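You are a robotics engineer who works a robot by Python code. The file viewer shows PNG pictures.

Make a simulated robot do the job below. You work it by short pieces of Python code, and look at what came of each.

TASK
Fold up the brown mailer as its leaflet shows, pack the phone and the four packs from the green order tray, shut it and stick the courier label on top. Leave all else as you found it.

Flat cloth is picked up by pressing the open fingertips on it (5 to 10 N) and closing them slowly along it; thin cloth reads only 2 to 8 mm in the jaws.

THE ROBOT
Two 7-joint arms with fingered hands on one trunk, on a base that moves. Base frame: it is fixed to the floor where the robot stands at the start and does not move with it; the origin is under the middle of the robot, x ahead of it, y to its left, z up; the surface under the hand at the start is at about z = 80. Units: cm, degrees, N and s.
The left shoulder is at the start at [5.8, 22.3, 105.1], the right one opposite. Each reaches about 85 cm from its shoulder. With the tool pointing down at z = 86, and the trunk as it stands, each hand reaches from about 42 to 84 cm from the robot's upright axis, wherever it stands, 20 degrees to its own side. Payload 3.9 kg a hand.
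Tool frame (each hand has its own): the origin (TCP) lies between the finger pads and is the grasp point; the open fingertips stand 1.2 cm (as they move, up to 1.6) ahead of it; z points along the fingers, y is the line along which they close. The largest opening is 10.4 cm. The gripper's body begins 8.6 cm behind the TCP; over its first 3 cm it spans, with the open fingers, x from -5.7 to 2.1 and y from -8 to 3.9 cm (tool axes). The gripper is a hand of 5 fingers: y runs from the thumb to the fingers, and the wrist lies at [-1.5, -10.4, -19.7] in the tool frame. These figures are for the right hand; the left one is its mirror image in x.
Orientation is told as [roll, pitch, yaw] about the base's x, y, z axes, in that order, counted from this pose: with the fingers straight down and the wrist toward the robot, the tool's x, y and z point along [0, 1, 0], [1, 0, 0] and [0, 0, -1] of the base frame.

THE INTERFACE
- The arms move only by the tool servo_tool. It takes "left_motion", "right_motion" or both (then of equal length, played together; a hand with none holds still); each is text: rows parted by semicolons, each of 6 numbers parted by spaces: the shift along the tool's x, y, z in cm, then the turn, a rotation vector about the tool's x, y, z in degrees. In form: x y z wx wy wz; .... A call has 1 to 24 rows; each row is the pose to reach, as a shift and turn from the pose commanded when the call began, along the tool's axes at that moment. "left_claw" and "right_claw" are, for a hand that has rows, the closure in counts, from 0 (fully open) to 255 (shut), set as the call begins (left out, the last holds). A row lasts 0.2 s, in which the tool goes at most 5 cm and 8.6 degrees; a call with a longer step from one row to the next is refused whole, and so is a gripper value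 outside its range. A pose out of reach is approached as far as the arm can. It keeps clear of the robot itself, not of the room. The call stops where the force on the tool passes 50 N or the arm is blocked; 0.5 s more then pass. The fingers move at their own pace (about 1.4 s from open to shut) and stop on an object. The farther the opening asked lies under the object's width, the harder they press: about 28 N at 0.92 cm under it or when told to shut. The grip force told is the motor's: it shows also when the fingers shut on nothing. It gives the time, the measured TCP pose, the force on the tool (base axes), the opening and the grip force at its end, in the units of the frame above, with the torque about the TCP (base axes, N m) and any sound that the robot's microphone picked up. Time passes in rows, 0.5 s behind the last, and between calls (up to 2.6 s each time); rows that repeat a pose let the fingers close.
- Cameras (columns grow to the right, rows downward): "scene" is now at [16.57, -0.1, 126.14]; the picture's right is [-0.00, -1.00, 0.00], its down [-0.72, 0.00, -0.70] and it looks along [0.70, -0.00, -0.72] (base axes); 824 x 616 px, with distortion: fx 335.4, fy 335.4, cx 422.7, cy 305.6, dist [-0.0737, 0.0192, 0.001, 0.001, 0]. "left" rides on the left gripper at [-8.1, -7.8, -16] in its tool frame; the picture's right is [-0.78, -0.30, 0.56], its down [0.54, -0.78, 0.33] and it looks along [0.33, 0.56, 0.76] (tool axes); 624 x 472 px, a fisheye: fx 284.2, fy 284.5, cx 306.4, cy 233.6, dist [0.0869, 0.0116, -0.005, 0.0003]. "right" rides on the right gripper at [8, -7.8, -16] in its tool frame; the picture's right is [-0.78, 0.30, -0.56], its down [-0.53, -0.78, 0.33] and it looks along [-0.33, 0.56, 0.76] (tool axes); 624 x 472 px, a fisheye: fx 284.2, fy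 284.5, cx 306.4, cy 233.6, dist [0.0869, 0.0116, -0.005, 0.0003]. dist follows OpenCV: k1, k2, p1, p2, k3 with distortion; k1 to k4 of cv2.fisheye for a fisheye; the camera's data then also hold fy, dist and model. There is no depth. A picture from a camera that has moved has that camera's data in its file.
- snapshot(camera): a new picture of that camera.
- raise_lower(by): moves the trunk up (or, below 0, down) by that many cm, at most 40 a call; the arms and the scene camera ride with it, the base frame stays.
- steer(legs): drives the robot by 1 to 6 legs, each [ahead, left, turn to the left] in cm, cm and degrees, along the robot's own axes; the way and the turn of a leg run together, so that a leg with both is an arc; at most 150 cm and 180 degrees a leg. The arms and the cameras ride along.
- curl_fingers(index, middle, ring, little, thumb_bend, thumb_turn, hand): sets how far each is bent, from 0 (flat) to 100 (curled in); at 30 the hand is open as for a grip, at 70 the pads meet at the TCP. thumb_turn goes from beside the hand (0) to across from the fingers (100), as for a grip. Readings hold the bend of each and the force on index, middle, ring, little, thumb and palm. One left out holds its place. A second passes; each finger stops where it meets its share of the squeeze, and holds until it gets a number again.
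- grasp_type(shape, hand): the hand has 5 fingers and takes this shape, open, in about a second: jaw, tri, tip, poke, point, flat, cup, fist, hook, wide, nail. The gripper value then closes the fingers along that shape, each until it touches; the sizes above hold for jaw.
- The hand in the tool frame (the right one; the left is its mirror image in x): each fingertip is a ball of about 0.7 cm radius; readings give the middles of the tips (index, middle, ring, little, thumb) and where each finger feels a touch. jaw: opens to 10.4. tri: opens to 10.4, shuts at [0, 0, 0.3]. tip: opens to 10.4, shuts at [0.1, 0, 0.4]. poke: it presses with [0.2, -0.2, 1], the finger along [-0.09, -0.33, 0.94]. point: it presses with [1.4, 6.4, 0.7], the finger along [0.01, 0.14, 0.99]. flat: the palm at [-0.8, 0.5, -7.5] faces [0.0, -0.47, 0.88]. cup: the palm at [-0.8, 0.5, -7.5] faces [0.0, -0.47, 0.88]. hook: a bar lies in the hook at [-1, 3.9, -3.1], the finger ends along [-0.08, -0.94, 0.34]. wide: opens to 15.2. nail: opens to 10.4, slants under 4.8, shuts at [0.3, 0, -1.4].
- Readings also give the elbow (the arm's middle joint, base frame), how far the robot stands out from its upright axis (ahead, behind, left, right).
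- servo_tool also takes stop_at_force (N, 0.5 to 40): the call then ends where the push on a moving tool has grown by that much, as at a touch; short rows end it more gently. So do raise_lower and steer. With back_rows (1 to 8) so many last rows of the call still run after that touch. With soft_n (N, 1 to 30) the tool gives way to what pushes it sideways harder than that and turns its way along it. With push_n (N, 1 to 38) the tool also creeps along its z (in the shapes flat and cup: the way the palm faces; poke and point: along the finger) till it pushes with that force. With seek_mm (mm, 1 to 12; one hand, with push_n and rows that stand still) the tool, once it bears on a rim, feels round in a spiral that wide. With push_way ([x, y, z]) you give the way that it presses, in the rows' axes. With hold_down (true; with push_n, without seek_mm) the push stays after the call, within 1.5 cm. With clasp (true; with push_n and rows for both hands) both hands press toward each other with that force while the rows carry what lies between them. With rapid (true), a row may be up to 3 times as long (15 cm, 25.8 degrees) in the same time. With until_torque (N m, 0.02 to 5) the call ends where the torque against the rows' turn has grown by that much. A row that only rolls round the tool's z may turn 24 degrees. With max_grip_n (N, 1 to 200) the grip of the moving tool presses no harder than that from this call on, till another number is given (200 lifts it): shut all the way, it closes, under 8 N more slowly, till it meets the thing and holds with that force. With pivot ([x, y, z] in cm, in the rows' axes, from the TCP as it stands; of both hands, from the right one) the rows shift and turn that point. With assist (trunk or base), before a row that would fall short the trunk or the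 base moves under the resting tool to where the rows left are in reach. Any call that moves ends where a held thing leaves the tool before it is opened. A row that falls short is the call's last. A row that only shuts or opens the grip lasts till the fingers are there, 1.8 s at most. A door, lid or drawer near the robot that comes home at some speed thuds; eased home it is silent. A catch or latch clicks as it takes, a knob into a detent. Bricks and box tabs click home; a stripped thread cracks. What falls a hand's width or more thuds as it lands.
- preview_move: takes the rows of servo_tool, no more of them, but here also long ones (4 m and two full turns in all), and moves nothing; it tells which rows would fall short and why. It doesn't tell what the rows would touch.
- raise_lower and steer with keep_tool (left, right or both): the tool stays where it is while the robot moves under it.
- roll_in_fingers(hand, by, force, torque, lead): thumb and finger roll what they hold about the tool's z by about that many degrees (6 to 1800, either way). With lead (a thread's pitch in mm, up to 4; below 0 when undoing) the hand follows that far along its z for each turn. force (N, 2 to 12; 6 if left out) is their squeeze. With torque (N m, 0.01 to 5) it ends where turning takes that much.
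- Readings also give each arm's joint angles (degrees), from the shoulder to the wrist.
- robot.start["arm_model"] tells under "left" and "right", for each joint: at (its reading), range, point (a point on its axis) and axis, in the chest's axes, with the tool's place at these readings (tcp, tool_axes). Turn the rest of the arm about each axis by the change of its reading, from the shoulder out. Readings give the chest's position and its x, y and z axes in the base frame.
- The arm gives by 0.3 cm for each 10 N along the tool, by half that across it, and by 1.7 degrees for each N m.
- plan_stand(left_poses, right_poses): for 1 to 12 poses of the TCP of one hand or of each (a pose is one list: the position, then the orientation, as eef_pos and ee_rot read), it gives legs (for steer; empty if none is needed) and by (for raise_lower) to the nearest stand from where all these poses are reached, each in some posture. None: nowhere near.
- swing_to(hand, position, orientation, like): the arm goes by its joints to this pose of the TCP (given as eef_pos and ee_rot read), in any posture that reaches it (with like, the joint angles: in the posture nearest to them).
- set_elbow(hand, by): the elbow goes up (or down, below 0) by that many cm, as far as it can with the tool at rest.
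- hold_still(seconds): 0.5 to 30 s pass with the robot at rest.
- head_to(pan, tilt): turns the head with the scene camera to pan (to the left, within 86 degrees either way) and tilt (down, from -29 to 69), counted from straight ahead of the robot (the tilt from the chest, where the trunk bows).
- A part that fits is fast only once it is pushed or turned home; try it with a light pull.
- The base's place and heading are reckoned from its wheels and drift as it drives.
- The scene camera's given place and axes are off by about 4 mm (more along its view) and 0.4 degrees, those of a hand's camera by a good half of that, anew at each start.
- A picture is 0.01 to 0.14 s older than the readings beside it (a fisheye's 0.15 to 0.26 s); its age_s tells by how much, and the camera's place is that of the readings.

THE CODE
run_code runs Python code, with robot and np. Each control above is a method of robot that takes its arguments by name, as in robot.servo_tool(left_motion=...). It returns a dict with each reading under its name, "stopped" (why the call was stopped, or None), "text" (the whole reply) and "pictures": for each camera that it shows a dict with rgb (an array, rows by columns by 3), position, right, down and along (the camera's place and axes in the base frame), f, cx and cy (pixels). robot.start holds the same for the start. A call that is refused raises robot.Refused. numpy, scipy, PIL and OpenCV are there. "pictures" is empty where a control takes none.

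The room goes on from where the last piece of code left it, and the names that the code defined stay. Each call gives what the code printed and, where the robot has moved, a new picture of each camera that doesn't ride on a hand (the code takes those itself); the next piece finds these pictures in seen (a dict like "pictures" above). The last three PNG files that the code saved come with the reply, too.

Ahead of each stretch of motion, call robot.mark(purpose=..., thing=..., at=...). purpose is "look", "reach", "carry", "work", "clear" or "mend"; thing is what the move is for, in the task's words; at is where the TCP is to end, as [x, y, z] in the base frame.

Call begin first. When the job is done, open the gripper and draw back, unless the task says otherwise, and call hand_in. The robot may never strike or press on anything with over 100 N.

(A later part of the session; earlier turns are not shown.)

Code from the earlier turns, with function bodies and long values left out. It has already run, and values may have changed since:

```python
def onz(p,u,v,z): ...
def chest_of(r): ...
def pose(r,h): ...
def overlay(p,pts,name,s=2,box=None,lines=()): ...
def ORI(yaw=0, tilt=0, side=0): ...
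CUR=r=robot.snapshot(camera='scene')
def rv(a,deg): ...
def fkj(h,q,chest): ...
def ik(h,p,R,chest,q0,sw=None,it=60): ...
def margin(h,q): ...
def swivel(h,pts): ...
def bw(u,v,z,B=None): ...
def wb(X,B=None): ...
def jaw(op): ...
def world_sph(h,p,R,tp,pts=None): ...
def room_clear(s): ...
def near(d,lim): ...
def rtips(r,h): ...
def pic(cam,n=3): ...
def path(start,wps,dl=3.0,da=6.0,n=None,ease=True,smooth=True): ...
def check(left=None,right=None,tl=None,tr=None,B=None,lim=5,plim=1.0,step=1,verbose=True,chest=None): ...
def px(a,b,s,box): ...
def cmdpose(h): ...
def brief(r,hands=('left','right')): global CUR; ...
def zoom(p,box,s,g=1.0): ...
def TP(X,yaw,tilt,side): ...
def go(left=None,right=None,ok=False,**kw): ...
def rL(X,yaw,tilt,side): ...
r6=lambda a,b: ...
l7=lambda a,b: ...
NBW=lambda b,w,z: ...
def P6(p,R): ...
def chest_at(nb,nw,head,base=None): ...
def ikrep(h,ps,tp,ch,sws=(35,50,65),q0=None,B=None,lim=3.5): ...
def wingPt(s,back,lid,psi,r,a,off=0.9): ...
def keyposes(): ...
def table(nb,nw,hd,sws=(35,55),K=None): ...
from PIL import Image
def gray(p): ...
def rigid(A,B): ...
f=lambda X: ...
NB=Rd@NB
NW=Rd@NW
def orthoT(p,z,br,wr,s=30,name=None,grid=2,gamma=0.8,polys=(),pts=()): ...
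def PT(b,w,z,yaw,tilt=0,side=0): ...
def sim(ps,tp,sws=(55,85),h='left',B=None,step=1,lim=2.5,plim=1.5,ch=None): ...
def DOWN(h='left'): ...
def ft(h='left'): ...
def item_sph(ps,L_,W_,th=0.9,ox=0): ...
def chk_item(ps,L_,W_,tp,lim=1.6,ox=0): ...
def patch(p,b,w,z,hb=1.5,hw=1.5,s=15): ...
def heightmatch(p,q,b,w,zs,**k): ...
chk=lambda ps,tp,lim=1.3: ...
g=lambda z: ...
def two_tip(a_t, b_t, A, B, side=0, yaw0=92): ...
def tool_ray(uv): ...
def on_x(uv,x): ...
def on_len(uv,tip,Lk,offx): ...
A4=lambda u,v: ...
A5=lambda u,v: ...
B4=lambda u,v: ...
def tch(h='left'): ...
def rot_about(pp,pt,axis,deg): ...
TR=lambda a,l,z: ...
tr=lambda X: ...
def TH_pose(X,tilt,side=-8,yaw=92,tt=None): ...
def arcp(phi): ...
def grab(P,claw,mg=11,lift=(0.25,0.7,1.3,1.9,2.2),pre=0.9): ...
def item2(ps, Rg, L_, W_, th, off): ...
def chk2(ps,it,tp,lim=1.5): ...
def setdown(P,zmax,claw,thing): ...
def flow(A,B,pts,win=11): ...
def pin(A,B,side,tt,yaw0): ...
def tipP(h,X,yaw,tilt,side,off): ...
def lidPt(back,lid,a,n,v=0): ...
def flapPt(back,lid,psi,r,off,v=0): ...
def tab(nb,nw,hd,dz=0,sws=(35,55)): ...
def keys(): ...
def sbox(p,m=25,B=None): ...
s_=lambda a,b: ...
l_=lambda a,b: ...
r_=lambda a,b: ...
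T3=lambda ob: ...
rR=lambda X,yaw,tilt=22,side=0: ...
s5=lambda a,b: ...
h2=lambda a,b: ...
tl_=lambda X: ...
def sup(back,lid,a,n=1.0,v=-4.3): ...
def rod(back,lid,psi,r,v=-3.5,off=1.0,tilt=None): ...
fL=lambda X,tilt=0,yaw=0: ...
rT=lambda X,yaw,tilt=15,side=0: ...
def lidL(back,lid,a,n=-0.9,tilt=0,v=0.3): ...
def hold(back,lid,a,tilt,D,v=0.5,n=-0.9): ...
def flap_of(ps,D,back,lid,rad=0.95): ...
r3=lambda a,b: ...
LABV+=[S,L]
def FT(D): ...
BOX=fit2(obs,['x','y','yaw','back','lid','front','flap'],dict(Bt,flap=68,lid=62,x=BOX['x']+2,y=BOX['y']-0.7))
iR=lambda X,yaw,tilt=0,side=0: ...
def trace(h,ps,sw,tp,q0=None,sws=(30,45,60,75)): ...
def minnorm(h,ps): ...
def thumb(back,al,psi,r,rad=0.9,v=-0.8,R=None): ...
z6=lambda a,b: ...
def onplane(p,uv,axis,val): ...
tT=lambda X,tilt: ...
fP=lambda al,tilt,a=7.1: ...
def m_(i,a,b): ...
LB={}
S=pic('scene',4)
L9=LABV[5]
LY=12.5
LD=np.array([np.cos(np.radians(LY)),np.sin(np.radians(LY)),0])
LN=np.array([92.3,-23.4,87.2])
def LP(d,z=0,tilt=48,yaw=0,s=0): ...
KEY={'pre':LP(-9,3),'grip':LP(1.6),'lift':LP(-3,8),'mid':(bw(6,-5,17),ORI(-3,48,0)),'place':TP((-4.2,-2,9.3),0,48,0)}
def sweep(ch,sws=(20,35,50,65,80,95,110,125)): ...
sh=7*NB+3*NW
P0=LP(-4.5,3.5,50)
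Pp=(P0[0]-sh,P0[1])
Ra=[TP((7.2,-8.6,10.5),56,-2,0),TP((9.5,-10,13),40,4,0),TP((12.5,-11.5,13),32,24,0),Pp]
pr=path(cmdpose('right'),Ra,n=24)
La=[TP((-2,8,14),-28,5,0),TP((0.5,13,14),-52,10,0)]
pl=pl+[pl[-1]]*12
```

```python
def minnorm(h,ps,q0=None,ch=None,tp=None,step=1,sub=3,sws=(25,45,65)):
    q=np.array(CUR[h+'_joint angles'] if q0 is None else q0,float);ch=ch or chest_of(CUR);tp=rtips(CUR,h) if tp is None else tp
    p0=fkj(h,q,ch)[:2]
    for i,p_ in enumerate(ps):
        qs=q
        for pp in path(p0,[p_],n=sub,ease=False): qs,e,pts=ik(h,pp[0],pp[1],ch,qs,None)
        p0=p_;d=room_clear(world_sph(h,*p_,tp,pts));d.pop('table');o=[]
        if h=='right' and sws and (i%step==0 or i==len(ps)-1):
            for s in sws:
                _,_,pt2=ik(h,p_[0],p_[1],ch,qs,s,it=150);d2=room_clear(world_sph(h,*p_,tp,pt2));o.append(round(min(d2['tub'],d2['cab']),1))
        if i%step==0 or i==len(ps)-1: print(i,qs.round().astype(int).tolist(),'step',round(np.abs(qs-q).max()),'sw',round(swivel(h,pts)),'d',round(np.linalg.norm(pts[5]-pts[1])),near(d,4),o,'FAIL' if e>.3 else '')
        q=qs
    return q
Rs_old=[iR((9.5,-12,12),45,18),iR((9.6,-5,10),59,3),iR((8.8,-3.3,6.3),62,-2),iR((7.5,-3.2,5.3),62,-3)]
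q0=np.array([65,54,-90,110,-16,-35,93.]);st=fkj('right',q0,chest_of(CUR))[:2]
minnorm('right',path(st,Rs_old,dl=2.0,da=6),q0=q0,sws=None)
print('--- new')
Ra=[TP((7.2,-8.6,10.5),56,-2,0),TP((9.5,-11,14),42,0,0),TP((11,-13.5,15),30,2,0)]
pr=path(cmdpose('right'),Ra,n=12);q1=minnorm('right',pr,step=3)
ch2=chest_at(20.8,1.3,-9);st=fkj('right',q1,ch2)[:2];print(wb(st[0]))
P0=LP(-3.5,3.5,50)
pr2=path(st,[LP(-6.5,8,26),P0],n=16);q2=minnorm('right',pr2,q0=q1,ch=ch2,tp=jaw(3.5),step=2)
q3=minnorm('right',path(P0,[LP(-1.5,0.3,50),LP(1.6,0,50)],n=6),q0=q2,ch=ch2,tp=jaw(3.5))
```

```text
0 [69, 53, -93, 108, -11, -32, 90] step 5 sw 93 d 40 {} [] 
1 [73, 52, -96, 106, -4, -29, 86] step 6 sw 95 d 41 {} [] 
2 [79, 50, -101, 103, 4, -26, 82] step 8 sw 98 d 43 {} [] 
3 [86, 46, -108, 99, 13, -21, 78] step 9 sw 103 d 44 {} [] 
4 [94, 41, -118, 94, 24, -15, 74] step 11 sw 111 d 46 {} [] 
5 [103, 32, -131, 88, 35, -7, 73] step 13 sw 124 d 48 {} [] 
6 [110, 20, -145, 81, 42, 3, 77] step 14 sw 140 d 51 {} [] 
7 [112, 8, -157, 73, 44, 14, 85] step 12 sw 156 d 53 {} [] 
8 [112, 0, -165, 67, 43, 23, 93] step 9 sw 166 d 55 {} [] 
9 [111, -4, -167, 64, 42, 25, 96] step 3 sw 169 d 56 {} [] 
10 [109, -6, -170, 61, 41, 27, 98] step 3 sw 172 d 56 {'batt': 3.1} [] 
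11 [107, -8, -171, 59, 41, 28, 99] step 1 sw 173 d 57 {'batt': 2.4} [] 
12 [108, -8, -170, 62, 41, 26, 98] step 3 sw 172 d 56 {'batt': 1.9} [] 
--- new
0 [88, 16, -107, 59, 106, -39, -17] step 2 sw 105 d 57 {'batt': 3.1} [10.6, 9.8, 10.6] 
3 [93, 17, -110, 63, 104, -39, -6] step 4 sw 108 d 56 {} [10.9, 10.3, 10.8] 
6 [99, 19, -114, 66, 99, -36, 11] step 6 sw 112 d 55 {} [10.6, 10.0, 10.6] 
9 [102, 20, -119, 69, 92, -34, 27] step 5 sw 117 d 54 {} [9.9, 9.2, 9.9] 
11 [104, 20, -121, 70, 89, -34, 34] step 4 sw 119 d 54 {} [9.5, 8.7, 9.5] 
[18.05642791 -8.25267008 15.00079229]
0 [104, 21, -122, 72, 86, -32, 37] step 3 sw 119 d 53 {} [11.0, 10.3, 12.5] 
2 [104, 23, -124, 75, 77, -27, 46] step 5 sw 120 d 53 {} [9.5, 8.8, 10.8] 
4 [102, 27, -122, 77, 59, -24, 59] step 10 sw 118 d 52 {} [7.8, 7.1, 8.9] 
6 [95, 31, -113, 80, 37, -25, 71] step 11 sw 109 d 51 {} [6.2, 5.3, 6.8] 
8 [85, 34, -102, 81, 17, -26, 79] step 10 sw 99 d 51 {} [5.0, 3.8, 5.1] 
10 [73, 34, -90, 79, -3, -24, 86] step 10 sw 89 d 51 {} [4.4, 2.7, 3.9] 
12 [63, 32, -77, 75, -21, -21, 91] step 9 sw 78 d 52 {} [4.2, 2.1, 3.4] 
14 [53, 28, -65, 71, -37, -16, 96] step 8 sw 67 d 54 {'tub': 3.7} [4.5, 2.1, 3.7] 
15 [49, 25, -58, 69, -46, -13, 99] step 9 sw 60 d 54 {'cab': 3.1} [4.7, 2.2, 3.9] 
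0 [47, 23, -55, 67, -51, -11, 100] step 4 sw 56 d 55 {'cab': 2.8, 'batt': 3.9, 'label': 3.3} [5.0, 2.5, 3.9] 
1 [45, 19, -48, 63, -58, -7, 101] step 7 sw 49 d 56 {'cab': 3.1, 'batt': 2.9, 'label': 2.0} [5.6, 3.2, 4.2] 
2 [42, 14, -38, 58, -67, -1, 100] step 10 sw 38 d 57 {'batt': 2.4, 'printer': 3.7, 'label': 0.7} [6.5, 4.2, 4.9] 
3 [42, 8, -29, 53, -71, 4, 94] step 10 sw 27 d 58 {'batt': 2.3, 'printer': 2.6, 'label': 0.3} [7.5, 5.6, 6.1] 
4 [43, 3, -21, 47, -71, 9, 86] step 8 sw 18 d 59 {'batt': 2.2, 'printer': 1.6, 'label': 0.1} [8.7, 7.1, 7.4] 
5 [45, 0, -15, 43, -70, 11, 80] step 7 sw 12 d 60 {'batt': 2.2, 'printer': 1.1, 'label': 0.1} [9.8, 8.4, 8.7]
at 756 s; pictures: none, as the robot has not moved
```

```python
PL=TP((-4.3,-2,10.5),0,66,0)
carry=path(LP(1.6,0,50),[LP(0.5,3,50),LP(-4,8,50),(bw(8,-5,17.5),ORI(-3,55,0)),TP((-2.5,-2.2,15),1,63,0),PL],n=24)
q4=minnorm('right',carry,q0=q3,ch=ch2,tp=jaw(0),step=1,sws=None)
pts=fkj('right',q4,ch2)[2];print('elbow',f(pts[3]),'wrist',f(pts[5]),'shoulder',f(pts[1]),'chest',f(ch2[0]))
print(ikrep('right',PL,jaw(0),ch2,sws=(10,25,40,55),q0=q4,lim=6))
ch3=chest_at(13,1.3,-9);print(ikrep('right',PL,jaw(0),ch3,sws=(10,25,40,55,70),q0=q4,lim=6))
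```

```text
0 [45, 4, -24, 47, -72, 7, 91] step 11 sw 22 d 59 {'batt': 3.3, 'printer': 1.8, 'label': -0.8} [] 
1 [47, 11, -37, 52, -70, 1, 103] step 13 sw 36 d 58 {'printer': 2.9, 'label': -0.0} [] 
2 [51, 17, -52, 56, -61, -6, 107] step 14 sw 52 d 58 {'label': 1.2} [] 
3 [54, 21, -60, 61, -51, -11, 105] step 10 sw 61 d 56 {'label': 2.7} [] 
4 [57, 25, -66, 66, -43, -15, 103] step 8 sw 67 d 55 {} [] 
5 [58, 29, -70, 72, -38, -18, 101] step 6 sw 71 d 53 {} [] 
6 [59, 32, -72, 77, -34, -21, 100] step 5 sw 73 d 52 {} [] 
7 [59, 34, -73, 83, -33, -27, 98] step 6 sw 74 d 50 {'tub': 3.5} [] 
8 [58, 35, -74, 88, -31, -33, 96] step 6 sw 74 d 48 {'tub': 2.8} [] 
9 [57, 35, -74, 94, -31, -40, 94] step 7 sw 73 d 46 {'tub': 2.3} [] 
10 [55, 34, -74, 99, -32, -48, 92] step 7 sw 72 d 44 {'tub': 1.9} [] 
11 [53, 33, -75, 103, -33, -55, 90] step 7 sw 70 d 42 {'tub': 1.8} [] 
12 [51, 31, -76, 107, -35, -62, 88] step 7 sw 67 d 41 {'cab': 3.5, 'tub': 2.1} [] 
13 [50, 28, -76, 109, -37, -69, 86] step 6 sw 64 d 40 {'cab': 2.7, 'tub': 2.7} [] 
14 [47, 26, -78, 111, -42, -75, 85] step 6 sw 62 d 39 {'cab': 2.1, 'tub': 3.7} [] 
15 [45, 22, -79, 112, -47, -81, 84] step 6 sw 58 d 39 {'cab': 2.0} [] 
16 [43, 19, -81, 111, -52, -86, 83] step 5 sw 55 d 39 {'cab': 2.5} [] 
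17 [41, 17, -83, 110, -56, -90, 82] step 4 sw 53 d 39 {'cab': 3.3} [] 
18 [39, 14, -84, 109, -60, -94, 82] step 4 sw 51 d 40 {} [] 
19 [38, 12, -86, 107, -63, -96, 82] step 3 sw 49 d 41 {} [] 
20 [37, 12, -87, 106, -65, -97, 84] step 2 sw 48 d 41 {} [] 
21 [36, 11, -88, 104, -67, -98, 85] step 2 sw 48 d 42 {} [] 
22 [35, 11, -89, 101, -69, -98, 88] step 2 sw 48 d 43 {} [] 
23 [34, 11, -90, 99, -70, -98, 90] step 3 sw 47 d 44 {} [] 
elbow (42.43, -23.99, 91.56) wrist (42.02, 6.21, 88.99) shoulder (24.6, -21.15, 118.97) chest (19.33, 0.79, 119.04)

    sw10 [8, 4, -61, 99, -93, -69, 86] m27 d44 {}
    sw25 [18, 8, -72, 99, -84, -81, 86] m31 d44 {}
    sw40 [29, 10, -84, 99, -75, -93, 88] m22 d44 {'cab': 5.5, 'jig': 5.2}
    sw55 [40, 10, -96, 99, -65, -104, 92] m11 d44 {'jig': 4.3}

    sw10 [13, -1, -50, 89, -93, -59, 89] m22 d48 {}
    sw25 [21, 4, -61, 89, -83, -70, 90] m27 d48 {}
    sw40 [31, 8, -74, 89, -73, -81, 92] m31 d48 {}
    sw55 [41, 10, -86, 89, -63, -91, 96] m24 d48 {}
    sw70 [51, 9, -99, 89, -52, -100, 102] m15 d48 {}
at 756 s; pictures: none, as the robot has not moved
```

```python
La=[TP((-4.5,11.5,13),-22,5,0)]
pl=path(cmdpose('left'),La,n=12);pr=path(cmdpose('right'),Ra,n=12)
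minnorm('left',pl,step=4)
check(left=pl,right=pr,tl=jaw(5),tr=jaw(9),B=dict(BOX,back=92,lid=91,flap=88),lim=3,plim=2,step=4)
robot.mark(purpose='reach',thing='courier label',at=P0[0].round(1).tolist())
r=go(left=pl,right=pr,left_claw=215)
r=robot.steer(legs=[[7.3,1.1,2.8]]);brief(r);x,y,h=CUR['robot x, y, heading'];print(f(np.array([x,y,0])),h)
S=pic('scene');L=pic('left');R_=pic('right')
LC=lambda: np.array([LB[k] for k in('NL','FL','FR','NR','NL')])
overlay(R_,[],'r.png',2,None,[LC()]);overlay(L,[],'l.png',2,None,[LC()])
```

```text
0 [52, 27, -53, 108, 30, -89, 48] step 2 sw 54 d 40 {} [] 
4 [51, 35, -50, 109, 37, -81, 39] step 3 sw 56 d 40 {} [] 
8 [49, 43, -47, 108, 47, -71, 25] step 3 sw 60 d 40 {} [] 
11 [49, 47, -46, 107, 53, -66, 18] step 2 sw 62 d 41 {} [] 
0  l:[64.5 -5.4 92.2] {}{} r:[ 72.4 -18.3  87.2] {}{'back': (1.7, 1), 'lid': (1.7, 1), 'ebR': (1.9, 28), 'sR': (1.5, 29), 'pR': (1.5, 29)} pair 6.3
4  l:[65.7 -2.  92.5] {}{} r:[ 73.3 -19.2  92. ] {}{} pair 9.0
8  l:[67.3  2.2 92.8] {}{} r:[ 74.7 -22.8  94.6] {}{} pair 16.0
11  l:[68.   4.2 93. ] {}{} r:[ 75.  -24.4  95. ] {}{} pair 19.3
t 758.8 stopped: None
left [67.79, 4.29, 93.02] [0.3, -5.0, -39.8] F [0.4, 0.3, 0.2] op 1.81 g 0.0 ff [0.1, 0.0, 0.0, 0.0, 0.0, 0.1] q [49, 47, -46, 108, 52, -67, 19] sw 63 {}
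right [75.05, -24.2, 95.16] [-0.3, -1.9, 12.1] F [-0.1, -0.6, 0.5] op 9.77 g 0.1 ff [0.1, 0.0, 0.1, 0.1, 0.0, 0.1] q [105, 20, -123, 71, 90, -33, 34] sw 121 {}
t 760.6 stopped: None
left [74.68, 6.56, 93.17] [0.4, -5.0, -37.3] F [-0.6, -0.4, 0.5] op 1.81 g 0.1 ff [0.0, 0.1, 0.0, 0.1, 0.1, 0.1] q [49, 47, -46, 108, 52, -67, 19] sw 63 {'wallL': 1.8}
right [83.27, -21.56, 95.32] [-0.2, -2.0, 14.6] F [-0.3, 0.2, 0.2] op 9.82 g 0.1 ff [0.1, 0.1, 0.0, 0.1, 0.1, 0.1] q [105, 20, -123, 71, 90, -33, 34] sw 121 {}
(21.13, 1.02, 0.0) -8.9
at 761 s; pictures: scene, r.png, l.png
```

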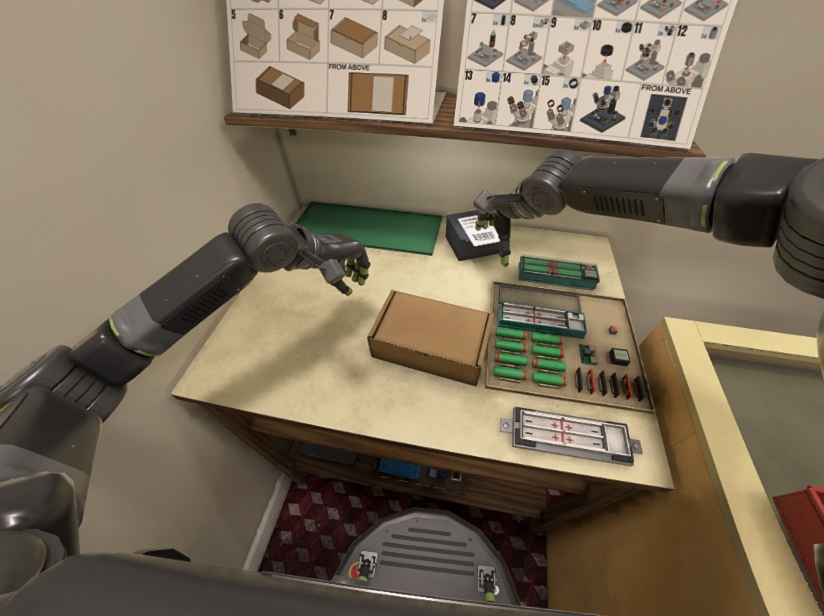

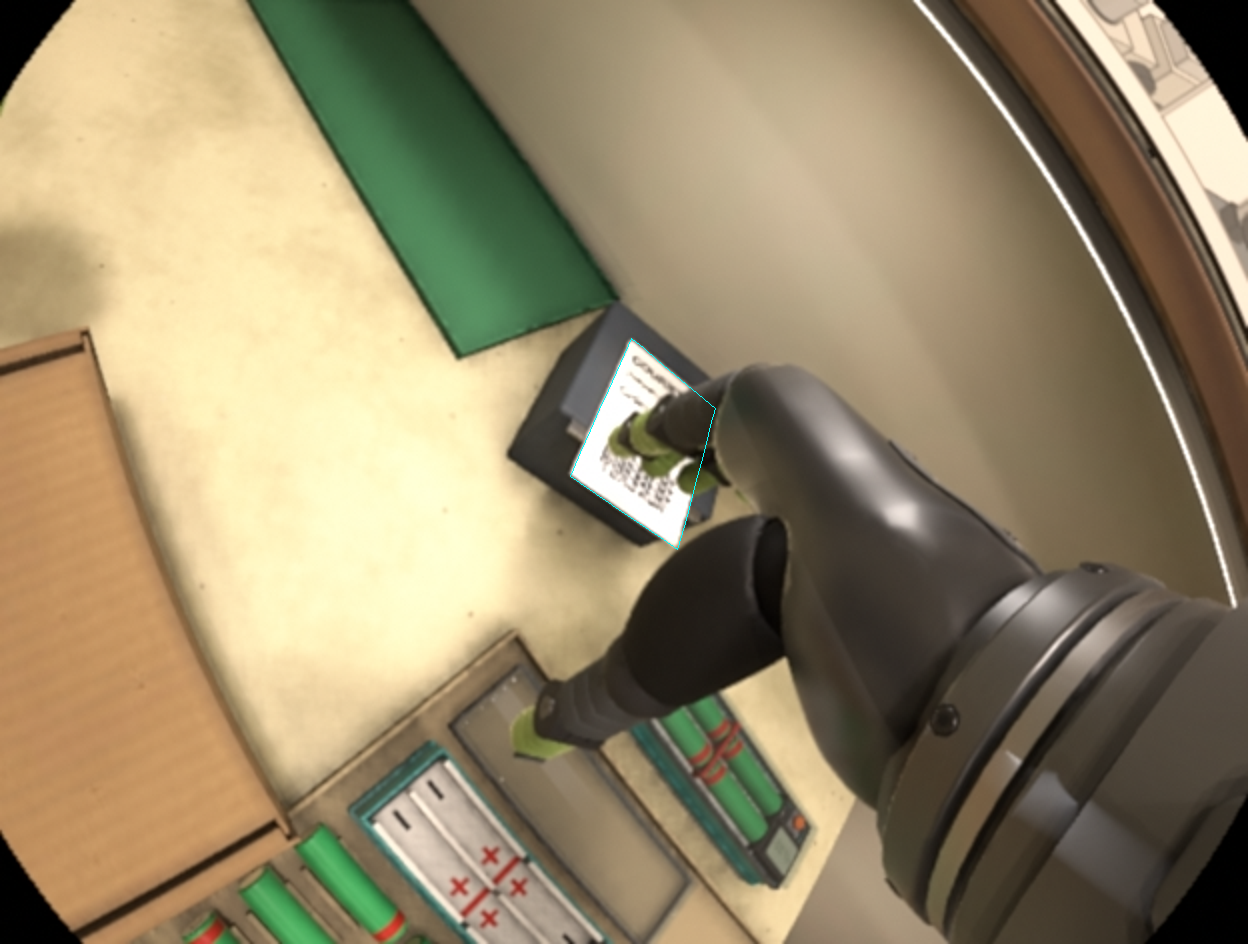

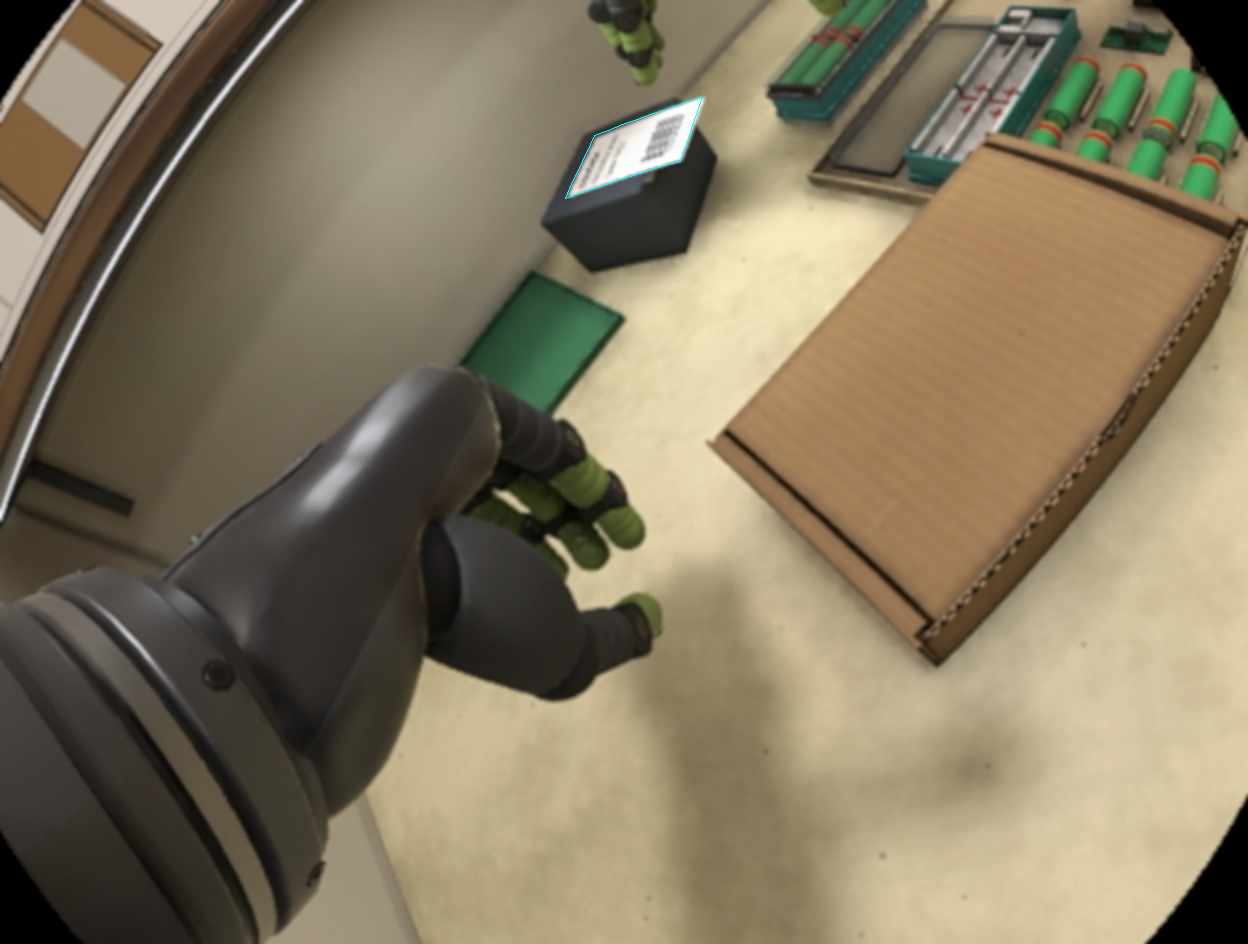

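```python
Ra0,La0,Sa0=R_,L,S
LN=np.array([92.0,-23.45,87.45])
P0=LP(-3.5,3.0,50)
pr2=path(cmdpose('right'),[LP(-6.3,7.6,26),P0],n=16);q2=minnorm('right',pr2,tp=jaw(3.8),step=3)
r=go(right=pr2,right_claw=160)
R_=pic('right');L=pic('left');S=pic('scene')
overlay(R_,[],'r.png',2,None,[LC()]);overlay(L,[],'l.png',5,(230,0,420,150),[LC()])
```

```text
0 [105, 20, -124, 71, 88, -31, 37] step 2 sw 121 d 54 {} [11.2, 10.5, 12.6] 
3 [105, 24, -126, 76, 70, -23, 52] step 8 sw 122 d 52 {} [8.9, 8.1, 10.0] 
6 [96, 31, -115, 79, 37, -24, 72] step 11 sw 110 d 51 {} [6.3, 5.4, 6.8] 
9 [80, 34, -96, 80, 6, -25, 83] step 10 sw 94 d 51 {} [4.6, 3.1, 4.3] 
12 [63, 32, -78, 75, -21, -21, 92] step 9 sw 78 d 52 {} [4.2, 2.0, 3.3] 
15 [49, 25, -58, 69, -47, -13, 100] step 9 sw 60 d 54 {'cab': 3.0, 'tub': 3.9} [4.6, 2.1, 3.8] 
t 764.3 stopped: None
right [88.59, -24.31, 90.29] [-0.2, -49.7, 12.9] F [0.5, 0.5, 0.0] op 3.8 g 0.1 ff [0.0, 0.0, 0.0, 0.0, 0.1, 0.0] q [49, 26, -58, 70, -46, -13, 98] sw 60 {'cab': 3.0}
at 764 s; pictures: scene, r.png, l.png
```

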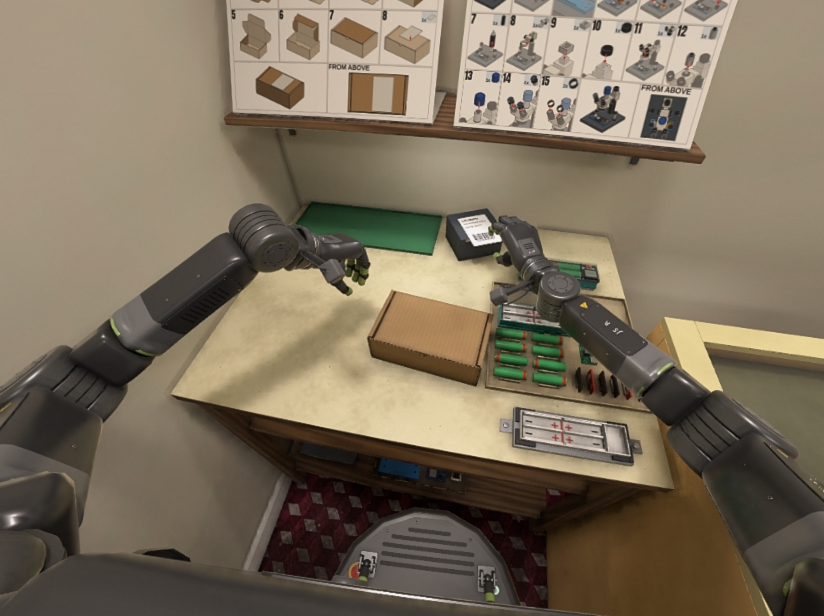

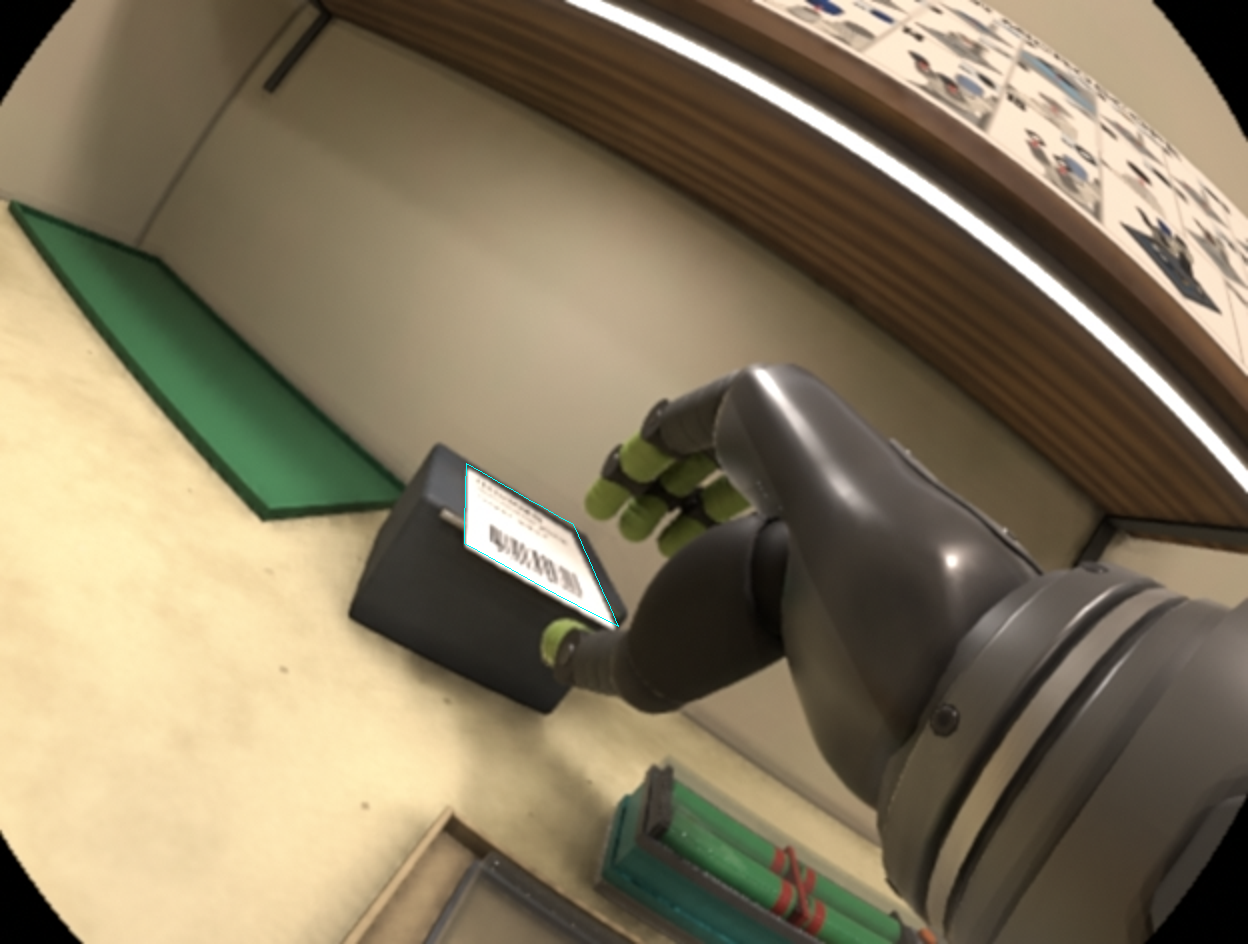

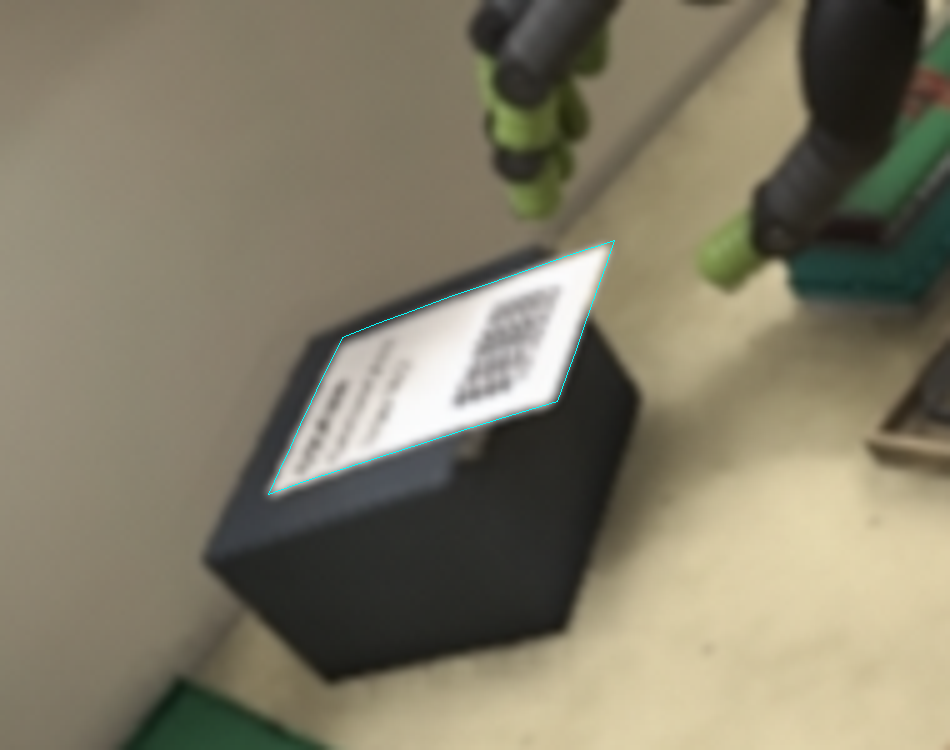

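```python
b1=(165,205,335,375);b2=(240,140,370,290)
im=Image.new('RGB',(1020+780,1020));im.paste(zoom(R_,b1,6,0.7),(0,0));im.paste(zoom(Ra0,b2,6,0.7),(1020,0));im.save('m.png')
```

```text
at 764 s; pictures: m.png
```

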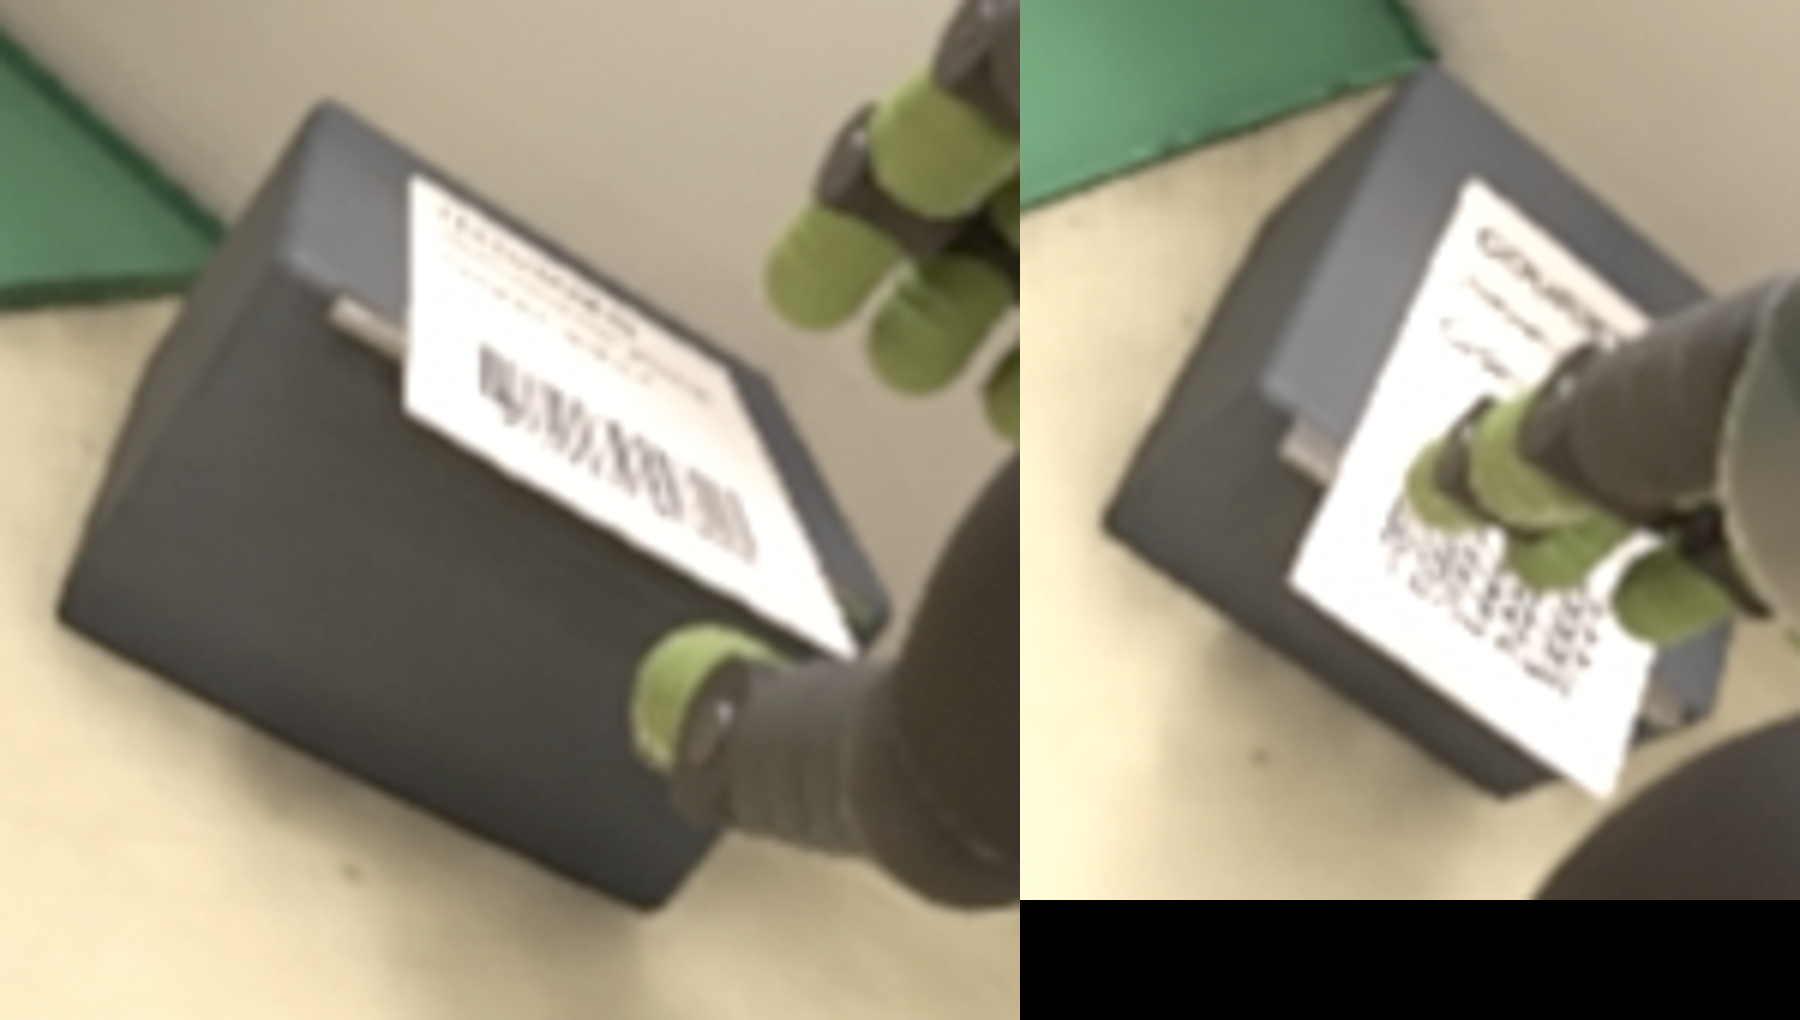

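```python
a_=lambda x,y:(R_,px(x,y,6,b1));c_=lambda x,y:(Ra0,px(x-1020,y,6,b2));d_=lambda x,y:(L,px(x,y,5,(230,0)))
PT2={'NL':[a_(404,410),c_(1287,581),d_(557,402)],'NR':[a_(859,661),c_(1610,802),d_(614,241)],'FL':[a_(411,174),c_(1473,175),d_(269,494)],'FR':[a_(727,370),d_(343,337)],
'bar':[a_(329,317),c_(1281,455),d_(470,461)],'pNLtop':[a_(277,262),c_(1259,388),d_(446,487)],'pNLbot':[a_(56,616),c_(1102,526),d_(567,632)],'pNRbot':[a_(655,915),c_(1504,802),d_(641,400)]}
L2={};L3={}
for k,v in PT2.items():
    X,e=T3(v);L3[k]=X;X2,e2=T3(v[:2]);L2[k]=X2;print(k,X.round(2),e,'| R only',X2.round(2),e2)
for D_ in (L3,L2):
    ax=D_['FL']-D_['NL'];wd=D_['NL']-D_['NR'];print(np.linalg.norm(ax).round(2),np.degrees(np.arctan2(ax[1],ax[0])).round(1),np.linalg.norm(wd).round(2),(np.degrees(np.arctan2(wd[1],wd[0]))-90).round(1),(D_['NL']+D_['NR'])/2)
    N0=(D_['NL']+D_['NR'])/2;Rp=rv([0,0,1],13);print({k:((X-N0)@Rp).round(2).tolist() for k,X in D_.items()})
print(CUR['right_fingertips'],pose(CUR,'right')[0],cmdpose('right')[0])
```

```text
NL [ 91.17 -19.81  87.4 ] [0.08 0.12 0.06] | R only [ 91.3  -19.79  87.29] [0.09 0.09]
NR [ 92.88 -27.18  87.52] [0.08 0.08 0.1 ] | R only [ 93.04 -27.22  87.38] [0.04 0.04]
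FL [102.36 -17.14  87.54] [0.1  0.13 0.08] | R only [102.57 -17.11  87.41] [0.09 0.09]
FR [103.77 -24.64  87.75] [0.16 0.16] | R only [103.77 -24.64  87.75] [0.16 0.16]
bar [ 93.65 -18.15  87.01] [0.05 0.18 0.2 ] | R only [ 93.36 -18.19  87.08] [0.04 0.04]
pNLtop [ 94.11 -17.05  87.09] [0.04 0.05 0.05] | R only [ 94.12 -17.04  87.06] [0.04 0.04]
pNLbot [ 94.05 -17.09  80.29] [0.07 0.11 0.04] | R only [ 94.2  -17.07  80.15] [0.08 0.08]
pNRbot [ 96.84 -28.31  80.14] [0.06 0.06 0.04] | R only [ 96.77 -28.3   80.17] [0.05 0.05]
11.5 13.4 7.57 13.1 [ 92.02133251 -23.49386446  87.46003041]
{'NL': [-0.0, 3.79, -0.06], 'NR': [0.0, -3.79, 0.06], 'FL': [11.5, 3.87, 0.08], 'FR': [11.19, -3.76, 0.29], 'bar': [2.79, 4.84, -0.45], 'pNLtop': [3.48, 5.81, -0.37], 'pNLbot': [3.42, 5.78, -7.17], 'pNRbot': [3.61, -5.78, -7.32]}
11.59 13.4 7.63 13.2 [ 92.16886347 -23.50461303  87.33153608]
{'NL': [-0.01, 3.81, -0.05], 'NR': [0.01, -3.81, 0.05], 'FL': [11.58, 3.9, 0.08], 'FR': [11.05, -3.71, 0.42], 'bar': [2.36, 4.91, -0.25], 'pNLtop': [3.36, 5.86, -0.28], 'pNLbot': [3.43, 5.81, -7.18], 'pNRbot': [3.41, -5.71, -7.16]}
[[0.59, 2.56, 0.48], [-1.07, 2.65, 0.44], [-2.75, 2.65, 0.13], [-4.19, 2.96, -1.23], [0.02, -2.82, 0.29]] [ 88.59 -24.31  90.29] [ 88.59 -24.31  90.29]
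at 764 s; pictures: none, as the robot has not moved
```

```python
import inspect
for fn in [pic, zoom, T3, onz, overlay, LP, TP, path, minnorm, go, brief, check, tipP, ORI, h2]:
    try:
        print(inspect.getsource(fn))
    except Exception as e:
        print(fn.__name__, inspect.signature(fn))
print(BOX)
print(LN, LY, LD)
ps_=pic('scene','s_now'); pr_=pic('right','r_now'); pl_=pic('left','l_now')
```

```text
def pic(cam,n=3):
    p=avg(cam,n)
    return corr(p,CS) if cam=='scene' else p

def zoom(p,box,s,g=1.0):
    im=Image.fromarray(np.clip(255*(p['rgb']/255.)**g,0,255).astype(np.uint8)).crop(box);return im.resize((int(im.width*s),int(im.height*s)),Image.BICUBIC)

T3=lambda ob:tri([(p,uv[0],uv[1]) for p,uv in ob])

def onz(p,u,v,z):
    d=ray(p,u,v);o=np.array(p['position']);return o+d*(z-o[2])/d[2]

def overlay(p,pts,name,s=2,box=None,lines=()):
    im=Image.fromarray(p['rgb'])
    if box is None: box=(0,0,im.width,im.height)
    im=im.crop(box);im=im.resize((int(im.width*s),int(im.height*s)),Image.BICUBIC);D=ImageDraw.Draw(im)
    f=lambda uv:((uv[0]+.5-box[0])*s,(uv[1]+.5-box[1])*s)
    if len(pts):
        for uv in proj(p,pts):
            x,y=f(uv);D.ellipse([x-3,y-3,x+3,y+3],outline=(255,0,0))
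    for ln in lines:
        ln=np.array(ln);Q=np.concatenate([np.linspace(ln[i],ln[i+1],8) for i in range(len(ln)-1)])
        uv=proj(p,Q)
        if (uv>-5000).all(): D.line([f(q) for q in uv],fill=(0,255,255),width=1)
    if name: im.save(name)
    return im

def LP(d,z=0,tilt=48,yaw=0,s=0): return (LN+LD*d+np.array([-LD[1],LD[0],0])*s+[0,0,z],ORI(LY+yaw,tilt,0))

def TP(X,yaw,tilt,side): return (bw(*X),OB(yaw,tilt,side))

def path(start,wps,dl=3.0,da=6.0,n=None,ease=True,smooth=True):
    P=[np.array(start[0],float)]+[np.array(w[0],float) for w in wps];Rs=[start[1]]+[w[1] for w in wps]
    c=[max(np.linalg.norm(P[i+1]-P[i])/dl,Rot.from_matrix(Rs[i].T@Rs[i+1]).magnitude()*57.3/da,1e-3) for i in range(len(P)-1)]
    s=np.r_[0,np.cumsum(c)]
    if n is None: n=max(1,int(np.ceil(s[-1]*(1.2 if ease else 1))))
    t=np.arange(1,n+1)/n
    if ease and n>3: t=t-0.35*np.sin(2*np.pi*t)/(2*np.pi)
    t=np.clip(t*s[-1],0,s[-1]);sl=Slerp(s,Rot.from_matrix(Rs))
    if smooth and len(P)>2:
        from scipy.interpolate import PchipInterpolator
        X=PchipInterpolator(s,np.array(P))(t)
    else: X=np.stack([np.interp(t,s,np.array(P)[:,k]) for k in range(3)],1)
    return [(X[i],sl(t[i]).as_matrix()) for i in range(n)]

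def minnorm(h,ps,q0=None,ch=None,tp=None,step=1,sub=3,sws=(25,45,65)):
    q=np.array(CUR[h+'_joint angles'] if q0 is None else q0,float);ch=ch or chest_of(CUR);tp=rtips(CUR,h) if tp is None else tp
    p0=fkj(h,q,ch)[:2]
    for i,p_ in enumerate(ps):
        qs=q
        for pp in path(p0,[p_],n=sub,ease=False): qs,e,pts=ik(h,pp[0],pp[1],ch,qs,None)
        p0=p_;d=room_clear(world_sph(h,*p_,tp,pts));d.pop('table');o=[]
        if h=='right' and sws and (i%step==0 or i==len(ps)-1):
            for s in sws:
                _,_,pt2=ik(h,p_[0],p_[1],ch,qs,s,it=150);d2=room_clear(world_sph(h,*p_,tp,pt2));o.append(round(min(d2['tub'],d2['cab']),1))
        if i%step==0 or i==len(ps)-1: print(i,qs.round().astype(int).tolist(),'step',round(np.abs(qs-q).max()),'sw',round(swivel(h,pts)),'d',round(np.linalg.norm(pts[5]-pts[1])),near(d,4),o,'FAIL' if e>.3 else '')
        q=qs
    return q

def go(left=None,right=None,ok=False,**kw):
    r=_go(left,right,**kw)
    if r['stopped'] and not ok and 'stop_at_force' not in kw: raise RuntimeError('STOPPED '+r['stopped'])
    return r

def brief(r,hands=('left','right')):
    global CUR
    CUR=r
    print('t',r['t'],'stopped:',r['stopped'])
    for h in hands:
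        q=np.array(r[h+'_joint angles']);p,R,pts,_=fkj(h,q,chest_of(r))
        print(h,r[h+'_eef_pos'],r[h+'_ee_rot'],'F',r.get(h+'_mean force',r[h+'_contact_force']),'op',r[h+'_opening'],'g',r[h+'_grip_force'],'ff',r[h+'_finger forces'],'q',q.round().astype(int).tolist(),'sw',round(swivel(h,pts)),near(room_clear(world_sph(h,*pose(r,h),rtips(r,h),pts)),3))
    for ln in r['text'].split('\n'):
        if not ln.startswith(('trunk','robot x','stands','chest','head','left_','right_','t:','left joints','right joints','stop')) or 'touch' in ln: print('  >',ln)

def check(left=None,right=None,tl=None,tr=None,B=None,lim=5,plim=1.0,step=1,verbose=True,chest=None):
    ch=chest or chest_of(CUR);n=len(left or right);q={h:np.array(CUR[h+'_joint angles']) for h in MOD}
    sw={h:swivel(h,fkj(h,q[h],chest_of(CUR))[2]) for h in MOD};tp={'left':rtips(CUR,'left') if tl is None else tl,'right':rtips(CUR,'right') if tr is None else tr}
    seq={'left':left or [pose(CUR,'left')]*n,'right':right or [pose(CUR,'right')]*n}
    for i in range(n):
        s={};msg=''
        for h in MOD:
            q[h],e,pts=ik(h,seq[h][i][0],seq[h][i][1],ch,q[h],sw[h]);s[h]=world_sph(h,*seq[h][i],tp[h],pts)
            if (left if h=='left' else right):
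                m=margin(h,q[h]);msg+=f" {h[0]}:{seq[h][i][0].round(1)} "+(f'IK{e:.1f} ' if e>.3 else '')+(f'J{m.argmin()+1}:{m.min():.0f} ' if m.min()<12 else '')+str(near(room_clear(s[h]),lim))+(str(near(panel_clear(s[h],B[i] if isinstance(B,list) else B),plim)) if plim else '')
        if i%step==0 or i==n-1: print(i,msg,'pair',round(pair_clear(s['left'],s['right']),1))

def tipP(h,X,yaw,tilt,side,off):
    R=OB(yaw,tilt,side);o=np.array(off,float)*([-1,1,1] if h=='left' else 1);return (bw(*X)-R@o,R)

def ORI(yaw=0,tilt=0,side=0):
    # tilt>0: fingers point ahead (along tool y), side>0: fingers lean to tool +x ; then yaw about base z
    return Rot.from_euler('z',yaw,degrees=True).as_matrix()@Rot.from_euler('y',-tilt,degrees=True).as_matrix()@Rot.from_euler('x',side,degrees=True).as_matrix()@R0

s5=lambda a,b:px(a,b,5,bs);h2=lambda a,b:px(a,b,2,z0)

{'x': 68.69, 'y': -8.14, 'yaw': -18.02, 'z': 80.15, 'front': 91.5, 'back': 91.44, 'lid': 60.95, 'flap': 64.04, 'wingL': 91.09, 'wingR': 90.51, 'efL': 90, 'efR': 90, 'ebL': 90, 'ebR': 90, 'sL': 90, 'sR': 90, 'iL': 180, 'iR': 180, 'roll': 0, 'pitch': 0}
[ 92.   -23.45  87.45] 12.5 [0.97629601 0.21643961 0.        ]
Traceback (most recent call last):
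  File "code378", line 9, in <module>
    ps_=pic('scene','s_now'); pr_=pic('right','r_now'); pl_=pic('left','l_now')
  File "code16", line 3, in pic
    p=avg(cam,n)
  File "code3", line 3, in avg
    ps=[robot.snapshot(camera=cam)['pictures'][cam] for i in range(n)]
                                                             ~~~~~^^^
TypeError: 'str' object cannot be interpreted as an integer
at 764 s; pictures: none, as the robot has not moved
```

```python
S0=pic('scene',4); R0p=pic('right',4); L0p=pic('left',4)
Image.fromarray(S0['rgb']).resize((1648,1232),Image.BICUBIC).save('a.png')
Image.fromarray(R0p['rgb']).resize((1248,944),Image.BICUBIC).save('b.png')
Image.fromarray(L0p['rgb']).resize((1248,944),Image.BICUBIC).save('c.png')
```

```text
at 764 s; pictures: a.png, b.png, c.png
```

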